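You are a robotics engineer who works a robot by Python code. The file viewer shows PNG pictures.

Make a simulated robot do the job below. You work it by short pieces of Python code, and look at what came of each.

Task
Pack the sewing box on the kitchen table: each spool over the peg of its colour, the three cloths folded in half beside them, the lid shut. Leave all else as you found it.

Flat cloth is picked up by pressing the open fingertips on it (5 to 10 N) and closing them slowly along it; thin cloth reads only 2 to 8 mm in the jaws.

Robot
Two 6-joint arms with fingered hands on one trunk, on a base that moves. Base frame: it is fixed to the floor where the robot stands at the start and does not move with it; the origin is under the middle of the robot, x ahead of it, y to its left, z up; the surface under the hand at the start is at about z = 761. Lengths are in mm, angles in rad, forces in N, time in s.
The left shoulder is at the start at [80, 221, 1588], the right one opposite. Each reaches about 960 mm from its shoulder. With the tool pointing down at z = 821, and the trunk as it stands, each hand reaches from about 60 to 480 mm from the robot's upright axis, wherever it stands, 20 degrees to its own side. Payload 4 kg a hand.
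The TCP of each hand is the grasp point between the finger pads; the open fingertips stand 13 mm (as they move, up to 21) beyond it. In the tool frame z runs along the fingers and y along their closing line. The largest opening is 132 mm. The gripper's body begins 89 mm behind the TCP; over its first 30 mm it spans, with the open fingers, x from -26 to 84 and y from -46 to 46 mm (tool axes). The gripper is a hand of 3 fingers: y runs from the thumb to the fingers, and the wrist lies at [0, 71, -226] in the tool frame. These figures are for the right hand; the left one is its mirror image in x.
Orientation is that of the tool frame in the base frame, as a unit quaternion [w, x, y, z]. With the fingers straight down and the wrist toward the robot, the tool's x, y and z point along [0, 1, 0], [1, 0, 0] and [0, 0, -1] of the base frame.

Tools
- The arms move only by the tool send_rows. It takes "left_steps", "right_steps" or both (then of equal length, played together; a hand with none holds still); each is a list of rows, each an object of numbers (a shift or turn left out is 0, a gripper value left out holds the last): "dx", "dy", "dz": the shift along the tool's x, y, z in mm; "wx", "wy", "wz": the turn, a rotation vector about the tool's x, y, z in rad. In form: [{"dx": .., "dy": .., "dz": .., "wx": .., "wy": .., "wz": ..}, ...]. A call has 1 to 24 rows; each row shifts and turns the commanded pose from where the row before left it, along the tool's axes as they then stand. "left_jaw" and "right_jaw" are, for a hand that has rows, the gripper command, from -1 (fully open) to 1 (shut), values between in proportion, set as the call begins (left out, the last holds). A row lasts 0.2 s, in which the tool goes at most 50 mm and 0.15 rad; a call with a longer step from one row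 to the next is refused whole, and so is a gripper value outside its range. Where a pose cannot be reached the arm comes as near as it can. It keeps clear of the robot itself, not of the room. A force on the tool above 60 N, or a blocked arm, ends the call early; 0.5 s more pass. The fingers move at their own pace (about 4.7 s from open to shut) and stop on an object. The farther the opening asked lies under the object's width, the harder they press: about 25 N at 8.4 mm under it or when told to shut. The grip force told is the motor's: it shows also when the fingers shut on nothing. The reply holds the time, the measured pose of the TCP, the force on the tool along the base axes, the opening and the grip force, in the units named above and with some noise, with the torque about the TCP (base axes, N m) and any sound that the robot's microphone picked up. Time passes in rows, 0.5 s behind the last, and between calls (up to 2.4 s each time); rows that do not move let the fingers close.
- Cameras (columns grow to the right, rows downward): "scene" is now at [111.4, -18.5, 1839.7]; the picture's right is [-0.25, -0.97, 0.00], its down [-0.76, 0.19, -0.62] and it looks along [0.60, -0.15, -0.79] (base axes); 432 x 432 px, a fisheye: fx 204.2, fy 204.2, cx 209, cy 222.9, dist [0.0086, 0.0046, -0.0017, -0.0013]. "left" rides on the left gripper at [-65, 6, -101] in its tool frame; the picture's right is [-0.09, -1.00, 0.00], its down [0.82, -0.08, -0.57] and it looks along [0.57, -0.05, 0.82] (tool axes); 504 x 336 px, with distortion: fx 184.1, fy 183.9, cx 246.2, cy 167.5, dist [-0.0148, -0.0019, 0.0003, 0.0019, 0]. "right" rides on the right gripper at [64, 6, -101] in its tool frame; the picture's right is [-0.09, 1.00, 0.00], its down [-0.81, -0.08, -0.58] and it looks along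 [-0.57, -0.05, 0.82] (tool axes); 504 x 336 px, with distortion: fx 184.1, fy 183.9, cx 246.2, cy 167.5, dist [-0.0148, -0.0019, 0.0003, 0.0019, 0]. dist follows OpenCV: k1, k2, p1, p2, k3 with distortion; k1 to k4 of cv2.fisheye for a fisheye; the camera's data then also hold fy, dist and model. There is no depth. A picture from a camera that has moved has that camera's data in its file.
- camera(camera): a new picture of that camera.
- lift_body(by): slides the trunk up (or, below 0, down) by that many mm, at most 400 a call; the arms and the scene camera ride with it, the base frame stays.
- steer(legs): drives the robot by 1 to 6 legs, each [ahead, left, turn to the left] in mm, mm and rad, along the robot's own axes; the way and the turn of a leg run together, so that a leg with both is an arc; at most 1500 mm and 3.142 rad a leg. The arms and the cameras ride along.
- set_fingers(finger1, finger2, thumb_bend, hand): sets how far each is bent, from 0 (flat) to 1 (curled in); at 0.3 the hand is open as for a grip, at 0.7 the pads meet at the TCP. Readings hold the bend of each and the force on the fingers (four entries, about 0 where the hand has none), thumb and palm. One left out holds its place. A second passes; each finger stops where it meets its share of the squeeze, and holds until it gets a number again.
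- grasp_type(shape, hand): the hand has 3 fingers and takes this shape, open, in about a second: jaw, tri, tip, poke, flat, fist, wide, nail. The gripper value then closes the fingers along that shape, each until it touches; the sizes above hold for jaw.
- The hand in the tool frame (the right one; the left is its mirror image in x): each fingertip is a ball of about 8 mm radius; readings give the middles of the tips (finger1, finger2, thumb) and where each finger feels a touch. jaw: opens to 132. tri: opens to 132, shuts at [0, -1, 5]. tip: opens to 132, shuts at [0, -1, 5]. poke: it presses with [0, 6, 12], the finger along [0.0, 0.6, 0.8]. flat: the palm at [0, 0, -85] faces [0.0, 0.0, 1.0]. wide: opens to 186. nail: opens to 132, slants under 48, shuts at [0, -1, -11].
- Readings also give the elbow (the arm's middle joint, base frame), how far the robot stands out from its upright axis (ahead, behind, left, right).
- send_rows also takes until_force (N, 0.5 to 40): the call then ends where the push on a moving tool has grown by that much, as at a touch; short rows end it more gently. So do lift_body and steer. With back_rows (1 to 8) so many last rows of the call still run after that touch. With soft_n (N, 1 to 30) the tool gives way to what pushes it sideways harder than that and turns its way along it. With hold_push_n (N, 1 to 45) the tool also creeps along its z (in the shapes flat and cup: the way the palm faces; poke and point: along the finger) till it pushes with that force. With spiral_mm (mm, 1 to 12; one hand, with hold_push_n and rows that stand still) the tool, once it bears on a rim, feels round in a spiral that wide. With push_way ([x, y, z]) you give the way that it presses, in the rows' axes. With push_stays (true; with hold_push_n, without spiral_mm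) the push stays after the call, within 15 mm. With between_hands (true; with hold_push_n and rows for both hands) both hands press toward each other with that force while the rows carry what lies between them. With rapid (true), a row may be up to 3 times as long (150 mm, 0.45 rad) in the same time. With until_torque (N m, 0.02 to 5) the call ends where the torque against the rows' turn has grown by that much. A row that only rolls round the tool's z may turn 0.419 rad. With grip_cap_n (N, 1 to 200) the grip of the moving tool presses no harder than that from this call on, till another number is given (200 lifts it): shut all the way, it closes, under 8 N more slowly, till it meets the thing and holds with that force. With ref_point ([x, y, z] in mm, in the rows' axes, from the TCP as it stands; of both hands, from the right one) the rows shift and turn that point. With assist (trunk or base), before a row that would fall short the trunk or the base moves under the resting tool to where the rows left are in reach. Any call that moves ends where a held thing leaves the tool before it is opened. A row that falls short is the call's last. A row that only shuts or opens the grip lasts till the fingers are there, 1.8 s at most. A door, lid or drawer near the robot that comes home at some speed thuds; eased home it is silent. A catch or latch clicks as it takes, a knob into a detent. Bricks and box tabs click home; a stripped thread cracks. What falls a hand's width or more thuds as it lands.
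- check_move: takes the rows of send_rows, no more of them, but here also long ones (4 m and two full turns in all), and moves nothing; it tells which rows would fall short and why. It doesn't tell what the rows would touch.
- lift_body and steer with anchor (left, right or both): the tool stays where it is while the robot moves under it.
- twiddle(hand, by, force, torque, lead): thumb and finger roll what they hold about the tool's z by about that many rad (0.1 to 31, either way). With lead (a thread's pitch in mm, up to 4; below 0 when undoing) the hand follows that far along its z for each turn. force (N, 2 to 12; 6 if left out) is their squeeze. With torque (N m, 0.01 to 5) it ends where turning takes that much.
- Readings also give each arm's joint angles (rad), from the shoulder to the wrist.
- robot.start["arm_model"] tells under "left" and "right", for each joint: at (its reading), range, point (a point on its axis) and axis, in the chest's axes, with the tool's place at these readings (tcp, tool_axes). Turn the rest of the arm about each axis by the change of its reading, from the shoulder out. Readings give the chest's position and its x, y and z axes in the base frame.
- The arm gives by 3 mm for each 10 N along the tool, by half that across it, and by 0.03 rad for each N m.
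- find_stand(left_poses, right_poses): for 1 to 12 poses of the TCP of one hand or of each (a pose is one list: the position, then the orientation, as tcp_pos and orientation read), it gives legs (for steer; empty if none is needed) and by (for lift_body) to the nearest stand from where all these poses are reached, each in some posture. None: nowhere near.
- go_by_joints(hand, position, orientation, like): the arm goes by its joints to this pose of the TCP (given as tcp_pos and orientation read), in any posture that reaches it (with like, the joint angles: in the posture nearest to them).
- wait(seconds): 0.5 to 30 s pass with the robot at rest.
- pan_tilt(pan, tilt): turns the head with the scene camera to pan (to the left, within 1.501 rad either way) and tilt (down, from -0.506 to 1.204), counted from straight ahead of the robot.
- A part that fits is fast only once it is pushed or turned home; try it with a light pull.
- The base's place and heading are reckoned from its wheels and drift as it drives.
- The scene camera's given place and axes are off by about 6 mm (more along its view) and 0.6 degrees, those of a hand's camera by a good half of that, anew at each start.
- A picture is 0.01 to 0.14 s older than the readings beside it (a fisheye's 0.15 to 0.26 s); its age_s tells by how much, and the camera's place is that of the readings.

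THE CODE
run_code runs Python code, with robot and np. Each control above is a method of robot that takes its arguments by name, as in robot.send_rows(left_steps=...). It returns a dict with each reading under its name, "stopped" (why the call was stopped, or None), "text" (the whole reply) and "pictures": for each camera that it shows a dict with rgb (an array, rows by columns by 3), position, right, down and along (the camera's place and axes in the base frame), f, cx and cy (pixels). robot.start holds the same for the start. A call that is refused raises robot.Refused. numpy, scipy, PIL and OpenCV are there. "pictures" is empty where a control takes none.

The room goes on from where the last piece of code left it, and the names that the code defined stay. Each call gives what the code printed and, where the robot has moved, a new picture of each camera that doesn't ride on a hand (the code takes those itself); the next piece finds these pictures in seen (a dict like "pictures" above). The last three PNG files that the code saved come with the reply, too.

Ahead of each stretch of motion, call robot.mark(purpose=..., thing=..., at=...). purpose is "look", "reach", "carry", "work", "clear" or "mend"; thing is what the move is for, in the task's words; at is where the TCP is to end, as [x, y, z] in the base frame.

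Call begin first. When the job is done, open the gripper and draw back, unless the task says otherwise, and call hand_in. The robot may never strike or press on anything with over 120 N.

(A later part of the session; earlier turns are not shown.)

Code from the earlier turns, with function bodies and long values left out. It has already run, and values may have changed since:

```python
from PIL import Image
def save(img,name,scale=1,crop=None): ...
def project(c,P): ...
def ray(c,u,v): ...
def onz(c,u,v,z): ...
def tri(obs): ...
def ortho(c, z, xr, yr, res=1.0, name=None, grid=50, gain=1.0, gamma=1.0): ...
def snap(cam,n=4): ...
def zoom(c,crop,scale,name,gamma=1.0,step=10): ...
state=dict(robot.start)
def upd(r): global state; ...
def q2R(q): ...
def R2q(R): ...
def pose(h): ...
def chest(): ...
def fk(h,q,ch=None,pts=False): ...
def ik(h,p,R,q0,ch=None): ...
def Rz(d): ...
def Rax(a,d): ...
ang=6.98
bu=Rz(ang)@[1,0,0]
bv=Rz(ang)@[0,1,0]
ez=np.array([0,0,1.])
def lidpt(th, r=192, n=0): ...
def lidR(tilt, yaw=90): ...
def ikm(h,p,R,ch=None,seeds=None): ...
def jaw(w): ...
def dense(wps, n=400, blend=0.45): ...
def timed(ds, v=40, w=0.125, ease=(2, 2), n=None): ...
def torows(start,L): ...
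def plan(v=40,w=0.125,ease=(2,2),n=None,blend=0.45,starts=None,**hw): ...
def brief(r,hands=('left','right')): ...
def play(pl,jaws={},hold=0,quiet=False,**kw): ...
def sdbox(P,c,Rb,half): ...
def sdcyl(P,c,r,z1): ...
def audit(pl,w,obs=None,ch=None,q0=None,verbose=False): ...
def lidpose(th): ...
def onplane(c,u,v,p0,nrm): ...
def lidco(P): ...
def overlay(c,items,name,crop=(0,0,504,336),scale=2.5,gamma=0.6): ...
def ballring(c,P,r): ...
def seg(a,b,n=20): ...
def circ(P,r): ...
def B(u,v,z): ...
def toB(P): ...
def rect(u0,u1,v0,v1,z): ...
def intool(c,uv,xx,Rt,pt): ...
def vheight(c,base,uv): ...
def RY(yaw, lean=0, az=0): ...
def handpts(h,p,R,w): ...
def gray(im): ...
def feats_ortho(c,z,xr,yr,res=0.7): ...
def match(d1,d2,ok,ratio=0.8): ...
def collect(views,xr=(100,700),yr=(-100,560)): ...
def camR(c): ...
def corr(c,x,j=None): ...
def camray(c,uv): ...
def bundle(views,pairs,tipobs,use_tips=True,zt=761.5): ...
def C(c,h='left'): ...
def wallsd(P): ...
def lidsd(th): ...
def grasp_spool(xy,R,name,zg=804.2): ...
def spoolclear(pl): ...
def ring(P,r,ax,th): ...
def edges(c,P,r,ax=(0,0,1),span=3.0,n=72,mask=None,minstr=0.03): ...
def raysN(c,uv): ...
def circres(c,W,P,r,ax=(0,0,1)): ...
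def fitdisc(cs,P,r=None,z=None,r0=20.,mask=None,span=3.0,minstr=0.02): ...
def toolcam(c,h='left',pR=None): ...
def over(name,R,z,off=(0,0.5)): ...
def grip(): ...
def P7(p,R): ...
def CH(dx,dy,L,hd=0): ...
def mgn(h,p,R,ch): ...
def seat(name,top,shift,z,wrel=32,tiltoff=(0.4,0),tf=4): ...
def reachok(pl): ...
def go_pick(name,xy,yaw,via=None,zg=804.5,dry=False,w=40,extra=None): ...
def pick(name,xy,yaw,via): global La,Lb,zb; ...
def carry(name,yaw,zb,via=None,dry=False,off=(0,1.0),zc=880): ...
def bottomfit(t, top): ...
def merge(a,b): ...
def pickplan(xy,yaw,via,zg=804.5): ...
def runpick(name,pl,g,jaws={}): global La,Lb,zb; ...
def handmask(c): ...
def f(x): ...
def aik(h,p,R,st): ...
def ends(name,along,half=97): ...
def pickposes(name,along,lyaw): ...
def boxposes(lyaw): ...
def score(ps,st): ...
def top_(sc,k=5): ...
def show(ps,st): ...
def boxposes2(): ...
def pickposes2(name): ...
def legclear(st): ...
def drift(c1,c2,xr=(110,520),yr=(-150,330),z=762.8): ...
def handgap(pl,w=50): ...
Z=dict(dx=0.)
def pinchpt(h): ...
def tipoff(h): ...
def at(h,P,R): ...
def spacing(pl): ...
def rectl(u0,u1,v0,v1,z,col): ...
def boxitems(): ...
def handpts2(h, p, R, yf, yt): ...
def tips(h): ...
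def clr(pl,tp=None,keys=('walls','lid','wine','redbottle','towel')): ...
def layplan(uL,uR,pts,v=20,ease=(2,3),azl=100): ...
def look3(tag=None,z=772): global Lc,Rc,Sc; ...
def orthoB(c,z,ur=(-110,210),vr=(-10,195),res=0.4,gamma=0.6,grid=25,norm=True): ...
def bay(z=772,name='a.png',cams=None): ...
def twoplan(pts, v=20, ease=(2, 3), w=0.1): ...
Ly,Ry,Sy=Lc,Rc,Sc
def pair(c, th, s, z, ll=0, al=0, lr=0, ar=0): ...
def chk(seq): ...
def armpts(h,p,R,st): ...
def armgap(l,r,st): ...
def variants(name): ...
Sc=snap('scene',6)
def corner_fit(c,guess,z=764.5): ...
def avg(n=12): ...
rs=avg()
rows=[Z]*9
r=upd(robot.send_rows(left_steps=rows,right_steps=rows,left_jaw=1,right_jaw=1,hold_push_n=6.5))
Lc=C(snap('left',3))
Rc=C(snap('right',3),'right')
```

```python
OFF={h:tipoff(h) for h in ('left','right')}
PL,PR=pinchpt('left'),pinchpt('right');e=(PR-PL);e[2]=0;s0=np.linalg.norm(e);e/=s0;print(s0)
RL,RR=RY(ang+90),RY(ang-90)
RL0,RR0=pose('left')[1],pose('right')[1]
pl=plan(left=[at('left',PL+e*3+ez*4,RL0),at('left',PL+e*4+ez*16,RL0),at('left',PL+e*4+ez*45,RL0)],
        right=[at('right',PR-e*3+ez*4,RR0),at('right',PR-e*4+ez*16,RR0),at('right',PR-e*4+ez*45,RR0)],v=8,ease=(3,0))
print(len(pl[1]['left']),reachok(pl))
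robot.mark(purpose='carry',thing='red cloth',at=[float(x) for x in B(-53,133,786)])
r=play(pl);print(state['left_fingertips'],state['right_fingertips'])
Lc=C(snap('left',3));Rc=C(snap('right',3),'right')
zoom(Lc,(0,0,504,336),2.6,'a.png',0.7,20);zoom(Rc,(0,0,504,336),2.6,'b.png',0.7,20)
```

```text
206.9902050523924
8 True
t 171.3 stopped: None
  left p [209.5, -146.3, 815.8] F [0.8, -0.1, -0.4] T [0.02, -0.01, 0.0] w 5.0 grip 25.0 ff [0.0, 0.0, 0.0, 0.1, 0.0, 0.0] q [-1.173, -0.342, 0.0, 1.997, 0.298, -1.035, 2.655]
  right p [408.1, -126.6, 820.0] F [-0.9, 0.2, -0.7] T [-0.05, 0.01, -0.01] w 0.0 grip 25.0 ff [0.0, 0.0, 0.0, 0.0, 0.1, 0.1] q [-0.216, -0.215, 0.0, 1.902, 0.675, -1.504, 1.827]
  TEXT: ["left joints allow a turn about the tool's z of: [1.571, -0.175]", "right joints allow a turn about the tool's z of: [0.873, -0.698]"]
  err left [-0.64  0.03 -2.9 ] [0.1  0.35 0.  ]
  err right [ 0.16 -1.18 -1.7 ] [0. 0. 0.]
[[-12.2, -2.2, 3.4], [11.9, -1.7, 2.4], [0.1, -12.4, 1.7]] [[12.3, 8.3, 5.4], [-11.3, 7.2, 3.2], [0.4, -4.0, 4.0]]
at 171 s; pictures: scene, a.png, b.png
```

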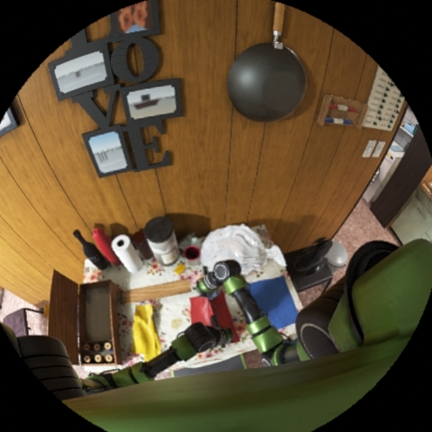

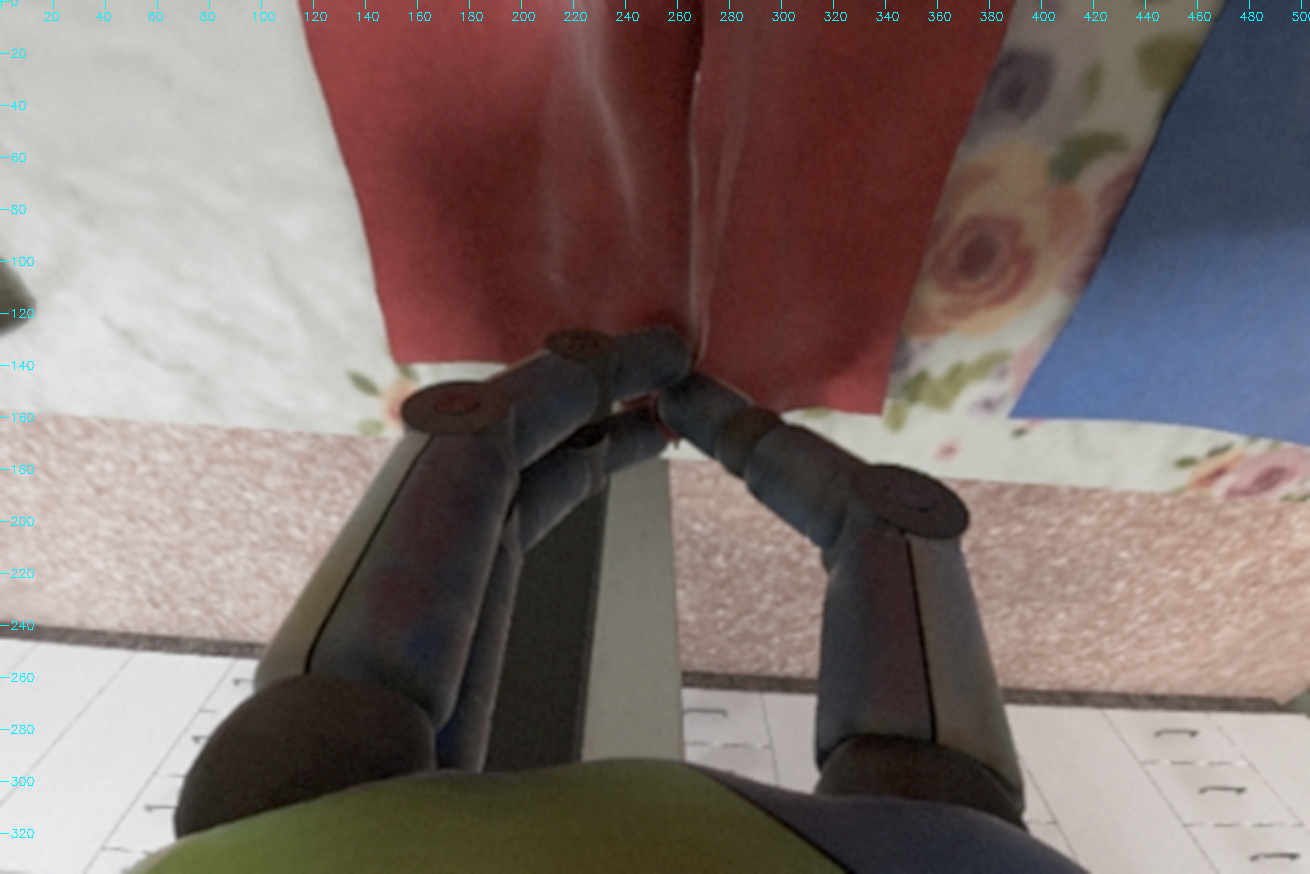

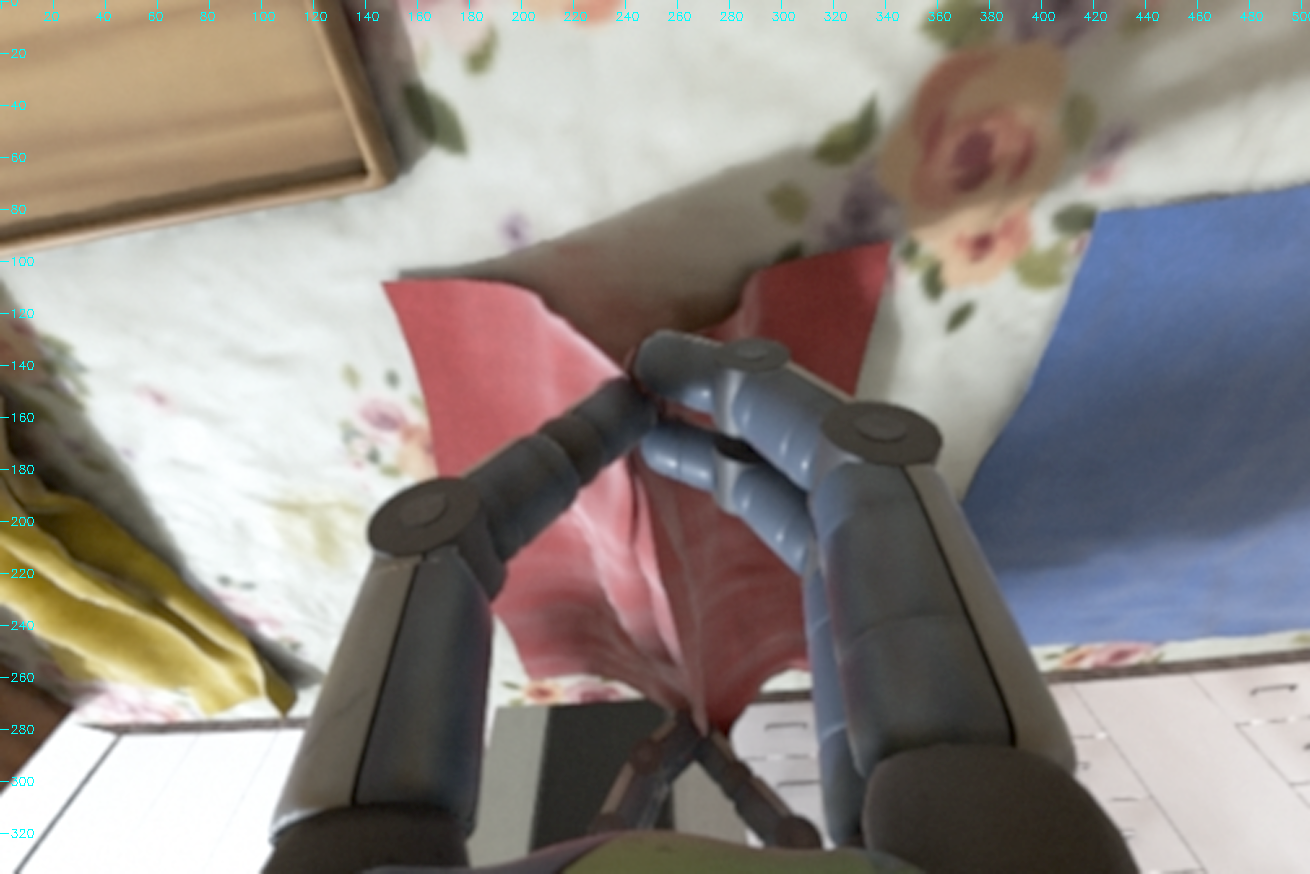

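```python
OFF={h:tipoff(h) for h in ('left','right')}
PL,PR=pinchpt('left'),pinchpt('right');e=(PR-PL);e[2]=0;s0=np.linalg.norm(e);e/=s0;print(s0)
m=(PL+PR)/2;S=196
def two(m,z,S,ll=0,lr=0):
    m=np.array([m[0],m[1],z]);return at('left',m-bu*S/2,RY(ang+90,ll,ang+100)),at('right',m+bu*S/2,RY(ang-90,lr,ang+90))
w1=two(m,850,S+1);w2=two(m+bv*14,900,S)
pl=plan(left=[w1[0],w2[0]],right=[w1[1],w2[1]],v=16,ease=(1,2))
ok=reachok(pl);print(ok,spacing(pl))
if ok:
    r=play(pl)
    Lc=C(snap('left',3));Rc=C(snap('right',3),'right')
    zoom(Lc,(0,0,504,336),2.6,'a.png',0.7,20);zoom(Rc,(0,0,504,336),2.6,'b.png',0.7,20)
```

```text
200.03530959644723
True [199, 198, 197, 197, 197, 196, 196, 196]
t 173.7 stopped: None
  left p [209.5, -131.4, 901.7] F [0.8, -0.4, -0.3] T [0.05, 0.11, -0.03] w 5.0 grip 25.0 ff [0.1, 0.0, 0.0, 0.0, 0.0, 0.0] q [-1.136, -0.365, 0.0, 2.26, 0.291, -1.258, 2.709]
  right p [405.2, -112.7, 904.0] F [0.3, -0.2, -0.7] T [0.02, 0.07, 0.01] w 0.0 grip 25.1 ff [0.0, 0.1, 0.1, 0.0, 0.1, 0.1] q [-0.262, -0.169, 0.0, 2.11, 0.674, -1.696, 2.005]
  TEXT: ["left joints allow a turn about the tool's z of: [1.222, -0.175]", "right joints allow a turn about the tool's z of: [0.873, -0.349]"]
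  err left [-0.17  0.39 -0.6 ] [-0.01  0.23 -0.1 ]
  err right [ 0.34  0.54 -0.15] [-0.24  0.21  0.24]
at 174 s; pictures: scene, a.png, b.png
```

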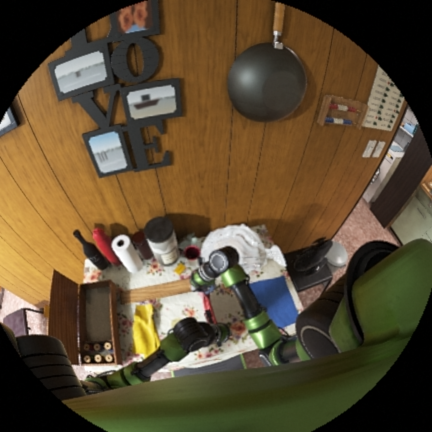

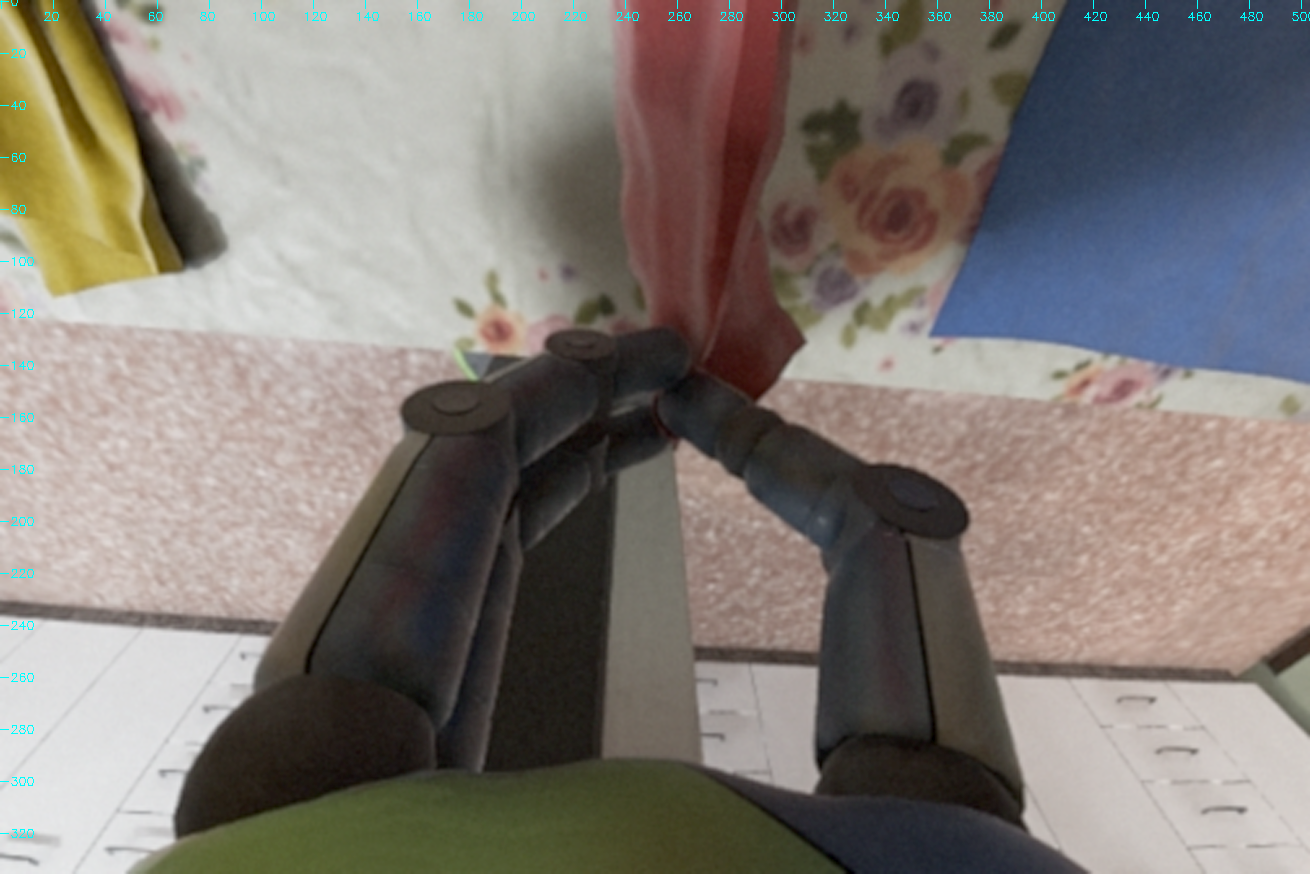

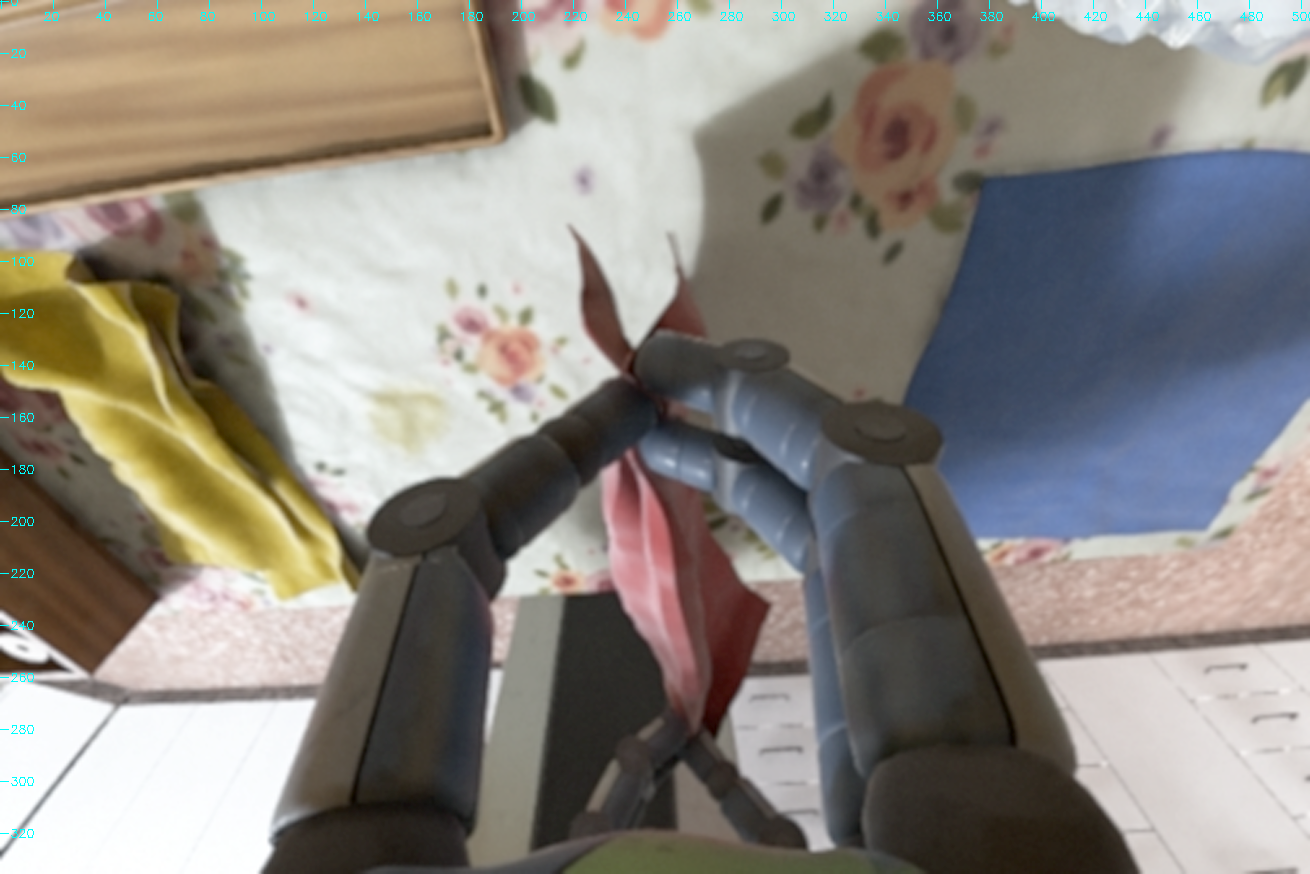

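```python
r=upd(robot.steer(legs=[[0,188,0]]));brief(r);print(state['robot x, y, heading'])
look3()
print(drift(Ry,Rc),drift(Ly,Lc),drift(Sy,Sc))
```

```text
t 176.8 stopped: None
  left p [185.0, 54.5, 901.7] F [0.2, -0.2, 0.2] T [0.05, 0.03, -0.02] w 5.0 grip 25.2 ff [0.1, 0.0, 0.0, 0.0, 0.0, 0.0] q [-1.136, -0.365, 0.0, 2.262, 0.291, -1.258, 2.707]
  right p [380.7, 73.4, 904.0] F [-0.8, 0.6, -0.3] T [-0.11, -0.12, -0.02] w 0.0 grip 24.7 ff [0.1, 0.1, 0.0, 0.1, 0.0, 0.0] q [-0.264, -0.169, 0.0, 2.11, 0.674, -1.696, 2.005]
[-3.2, 97.8, 0.127]
(51, array([-1.12, -2.21]), array([0.24, 0.31])) (52, array([-0.91, -1.59]), array([0.6 , 0.59])) (41, array([-0.89, -1.27]), array([0.19, 0.48]))
at 178 s; pictures: scene, a.png, b.png, c.png
```

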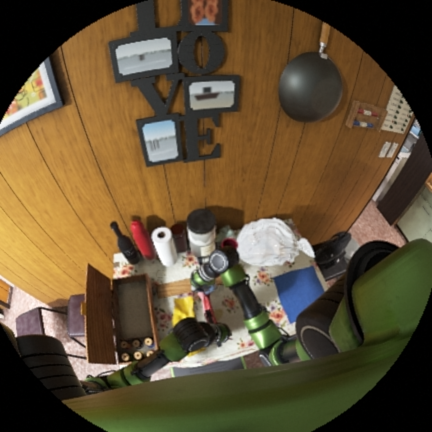

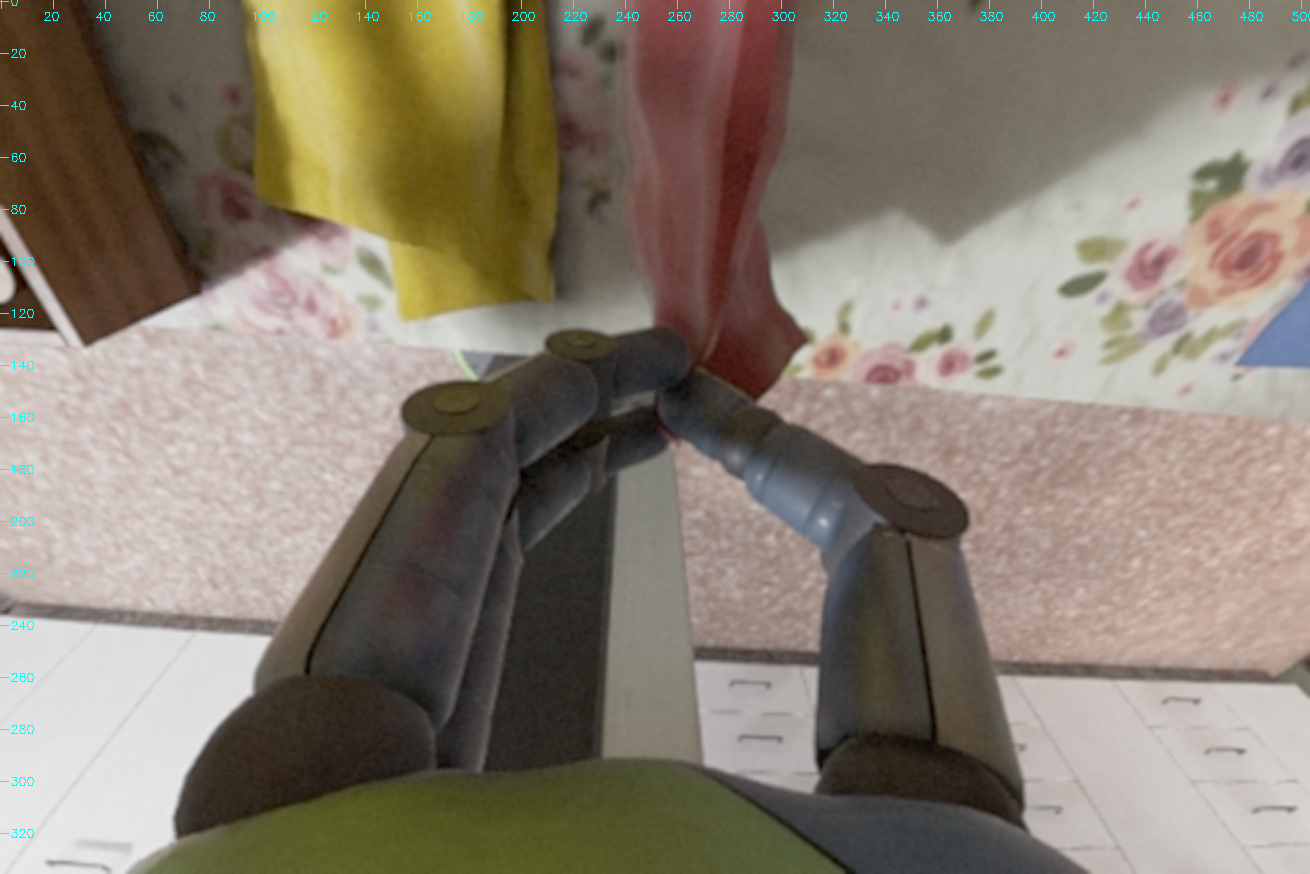

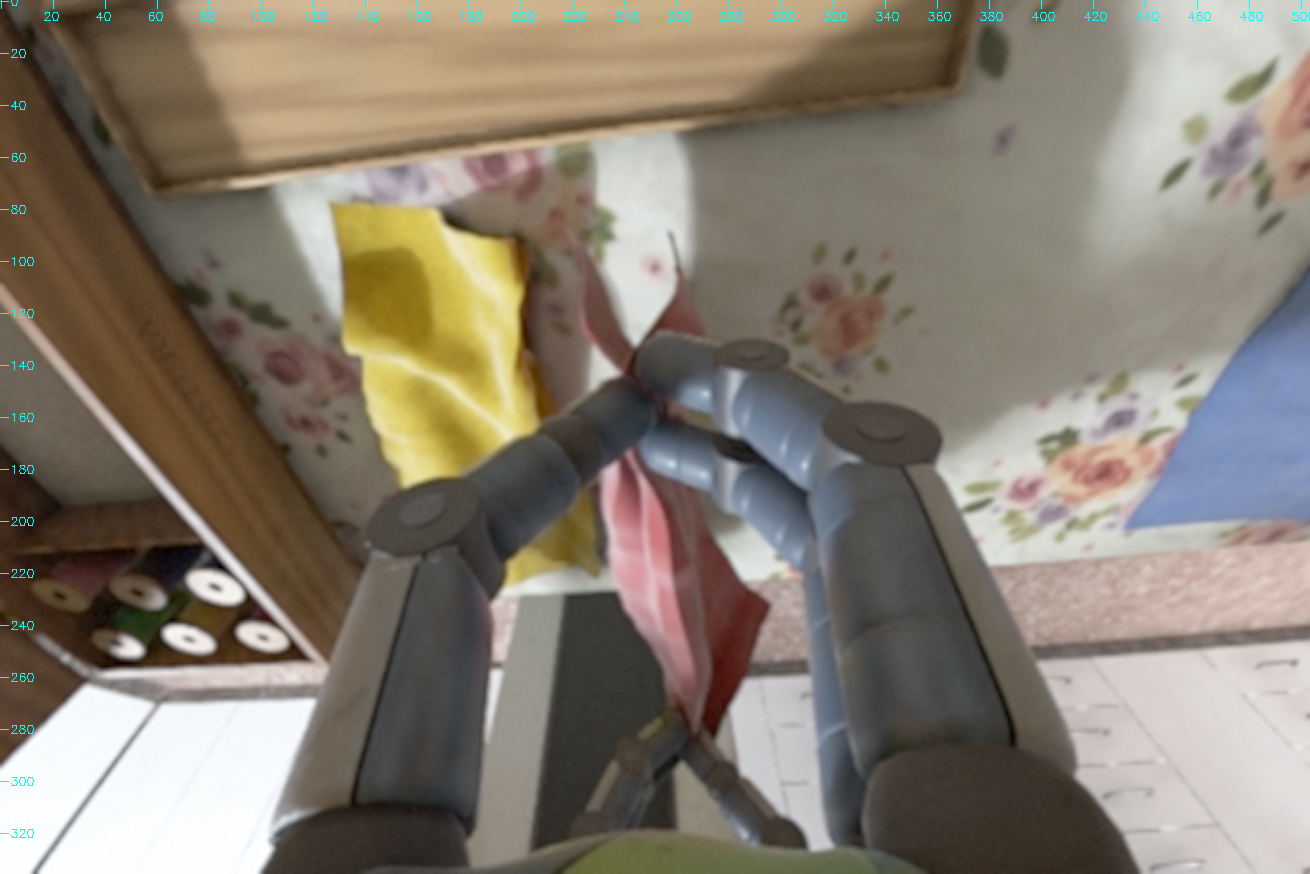

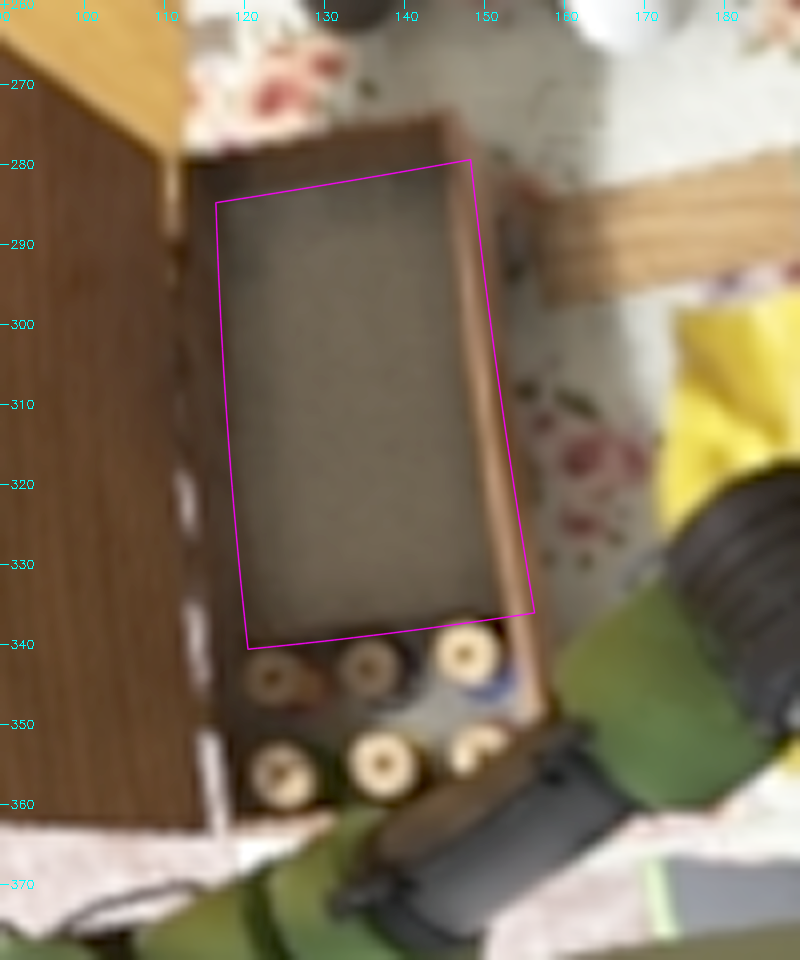

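```python
OFF={h:tipoff(h) for h in ('left','right')}
print(toB(pinchpt('left')),toB(pinchpt('right')))
for uv in ((218,86),(257,89)):
    print([ (toB(onz(Rc,*uv,z))-toB(pinchpt('right'))).round() for z in (790,800,810)])
print(tri([(Lc,308,131),(Rc,295,232)])[0]-pinchpt('left'))
pl=layplan(-54,142,[(-130,908,2,1,0),(-45,897,6,3,0),(28,876,12,8,0),(69,832,15,12,0),(101,793,17,16,1),(130,785,18,18,2)],v=22)
print(len(pl[1]['left']),reachok(pl),spacing(pl));clr(pl)
for i in range(len(pl[1]['left'])): print(i,toB(pl[1]['left'][i][0]+pl[1]['left'][i][1]@OFF['left']).round(),end=';')
```

```text
[-165.72 -238.59  899.41] [  31.25 -238.32  899.86]
[array([  25.,   28., -110.]), array([  27.,   26., -100.]), array([ 29.,  25., -90.])]
[array([  18.,  -14., -110.]), array([  20.,  -14., -100.]), array([ 23., -13., -90.])]
[ -8.72 -68.27 -88.5 ]
23 True [197, 196, 196, 196, 196, 196, 196, 196, 196, 196, 196, 196, 196, 196, 196, 196, 196, 196, 196, 197, 197, 198, 198]
left clear [215, 207, 196, 185, 173, 161, 147, 133, 117, 98, 81, 65, 52, 44, 37, 34, 32, 27, 16, 13, 13, 13, 13]
right clear [170, 157, 136, 116, 96, 77, 59, 44, 35, 33, 37, 44, 53, 45, 37, 34, 31, 27, 26, 24, 23, 20, 16]
0 [-161. -234.  900.];1 [-150. -223.  901.];2 [-134. -208.  902.];3 [-119. -193.  903.];4 [-103. -178.  904.];5 [ -88. -162.  905.];6 [ -74. -145.  906.];7 [ -63. -126.  906.];8 [ -56. -105.  904.];9 [-54. -84. 902.];10 [-54. -62. 899.];11 [-54. -40. 895.];12 [-54. -19. 889.];13 [-54.   2. 883.];14 [-54.  22. 875.];15 [-54.  40. 862.];16 [-54.  56. 846.];17 [-54.  70. 830.];18 [-54.  85. 813.];19 [-54. 100. 797.];20 [-55. 114. 789.];21 [-55. 125. 786.];22 [-55. 130. 785.];
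at 178 s; pictures: scene
```

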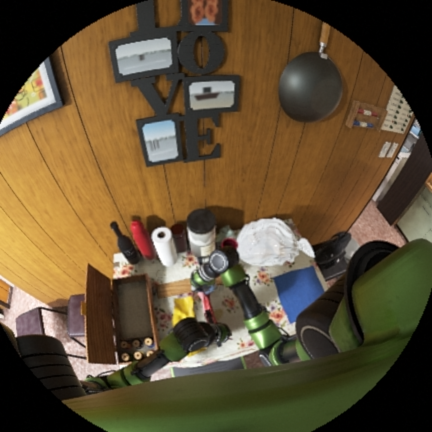

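```python
r=play(pl)
look3();print(toB(pinchpt('left')),toB(pinchpt('right')))
```

```text
t 184.2 stopped: None
  left p [250.5, 432.1, 790.0] F [-0.1, -0.2, 0.3] T [0.07, -0.15, -0.04] w 5.0 grip 25.3 ff [0.0, 0.1, 0.0, 0.0, 0.0, 0.0] q [0.339, -0.387, 0.0, 1.983, 0.354, -1.763, 1.286]
  right p [448.3, 451.0, 788.9] F [-0.6, -0.3, 0.1] T [0.01, -0.05, -0.03] w 0.0 grip 25.2 ff [0.0, 0.0, 0.0, 0.0, 0.0, 0.0] q [-0.75, 0.618, 0.0, 0.607, 1.115, -0.757, 1.644]
  TEXT: ["left joints allow a turn about the tool's z of: [0.349, 0.0]", "right joints allow a turn about the tool's z of: [0.524, -0.175]"]
  err left [ 0.07 -0.7   0.63] [ 0.1  -0.03 -0.14]
  err right [ 0.83 -0.25 -0.63] [-0.12 -0.2   0.07]
[-55.01 129.3  785.62] [144.26 129.64 784.38]
at 184 s; pictures: scene, a.png, b.png, c.png
```

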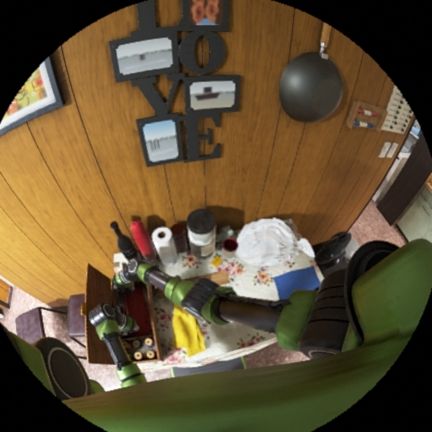

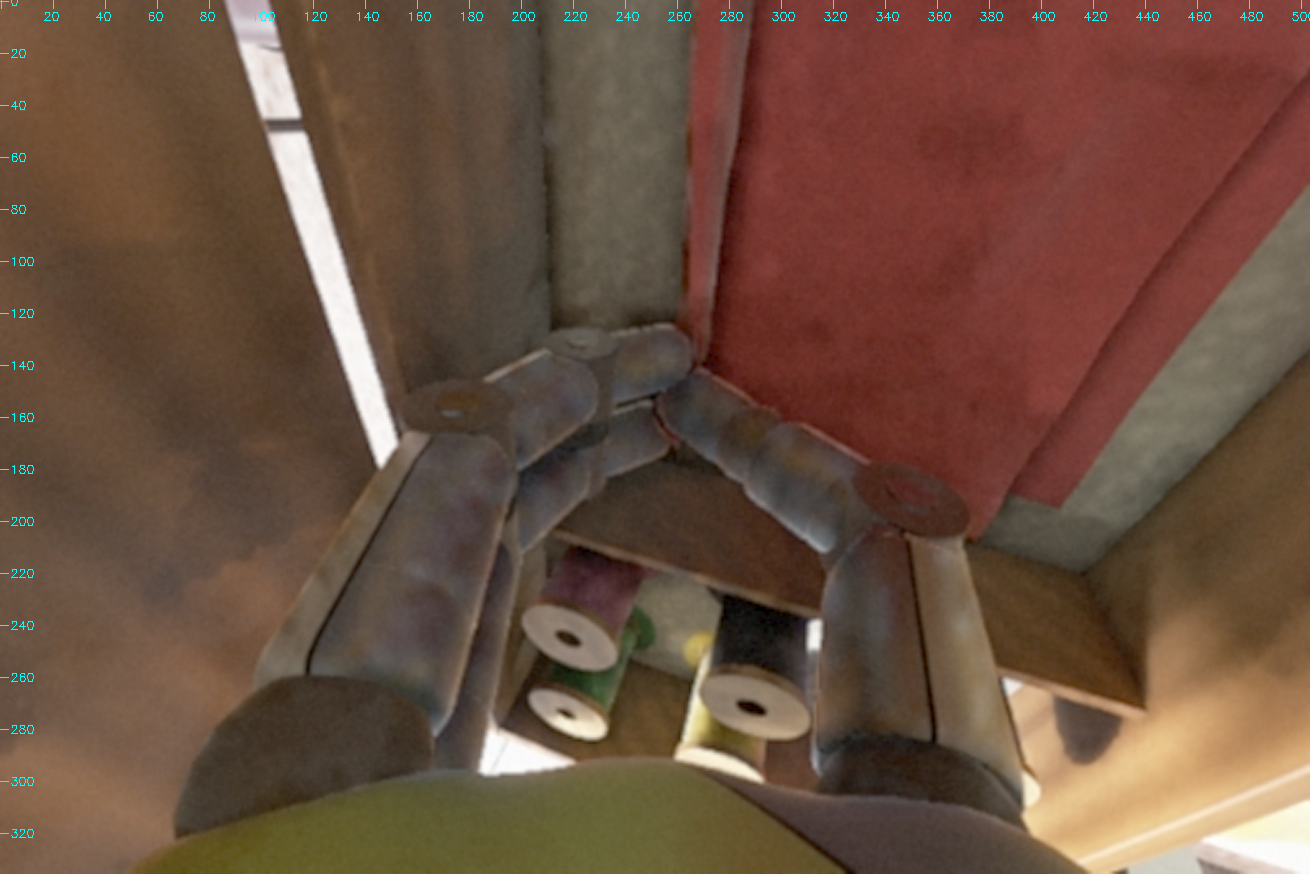

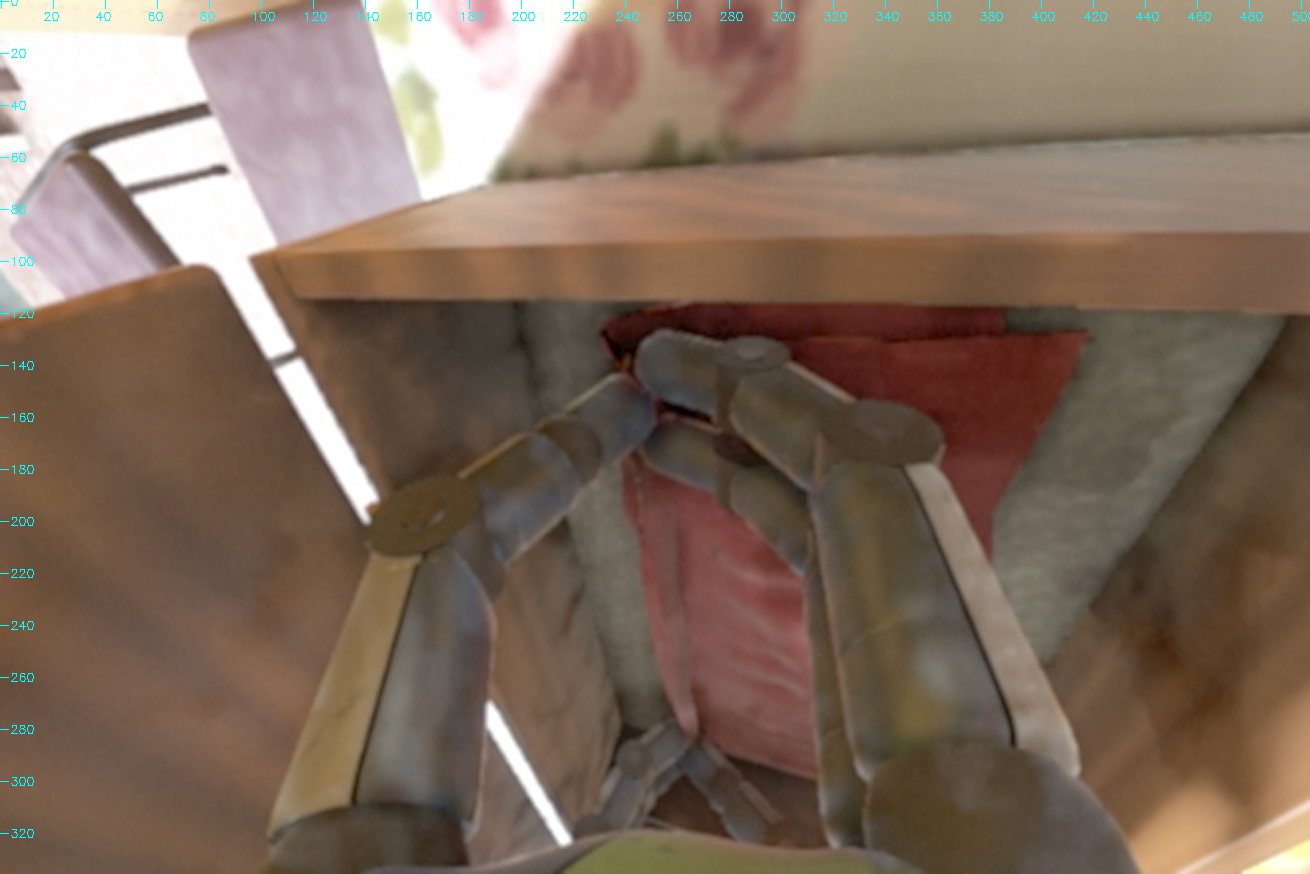

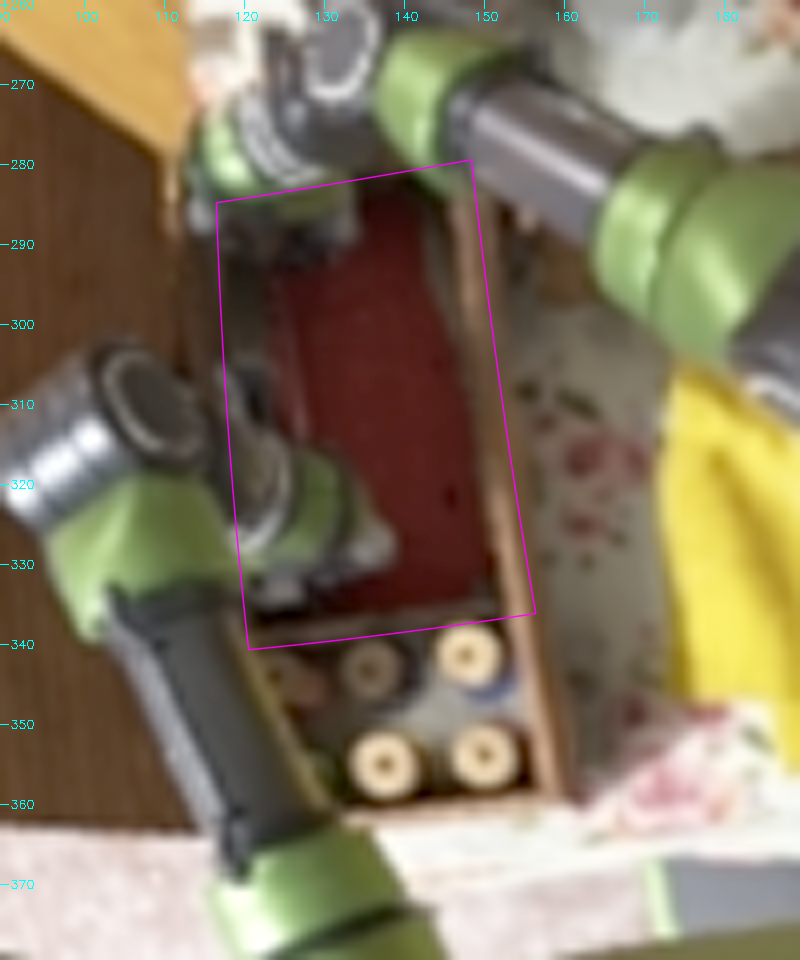

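```python
print([toB(onz(Lc,*uv,771)).round() for uv in ((408,195),(372,211))],[toB(onz(Rc,*uv,772)).round() for uv in ((417,126),(385,110))])
pl=layplan(-55,144,[(128,792,18,18,0),(116,825,17,17,0),(80,880,13,11,0)],v=20,ease=(2,2))
st,T=pl;T={h:[st[h]]*3+T[h] for h in T};pl=(st,T)
print(reachok(pl));clr(pl,(21,-21))
robot.mark(purpose='clear',thing='red cloth',at=[float(x) for x in T['left'][-1][0]])
r=play(pl,jaws={'left':jaw(26),'right':jaw(26)})
look3();bay(772,'c.png')
```

```text
[array([-68.,  25., 771.]), array([-91.,  37., 771.])] [array([165.,  41., 772.]), array([173.,  57., 772.])]
True
left clear [0, 0, 0, 2, 6, 16, 31, 43, 55, 63, 67]
right clear [6, 6, 6, 8, 15, 24, 25, 29, 38, 45, 50]
t 187.9 stopped: None
  left p [257.1, 383.2, 884.4] F [-0.3, 0.0, -0.1] T [0.01, -0.08, -0.02] w 24.5 grip 0.1 ff [0.1, 0.1, 0.0, 0.0, 0.0, 0.0] q [0.22, -0.405, 0.0, 2.267, 0.49, -1.965, 1.529]
  right p [455.0, 401.7, 884.5] F [-0.2, 1.1, -0.7] T [-0.13, -0.03, -0.02] w 25.4 grip 0.0 ff [0.1, 0.0, 0.1, 0.0, 0.0, 0.1] q [-0.712, 0.449, 0.0, 1.222, 0.714, -1.108, 2.152]
  TEXT: ["left joints allow a turn about the tool's z of: [0.0, -1.396]", "right joints allow a turn about the tool's z of: [0.524, -1.92]"]
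  err left [ 0.69 -0.32  0.57] [ 0.21  0.09 -0.06]
  err right [ 0.53 -0.59  0.07] [ 0.02  0.28 -0.27]
at 188 s; pictures: scene, a.png, b.png, c.png
```

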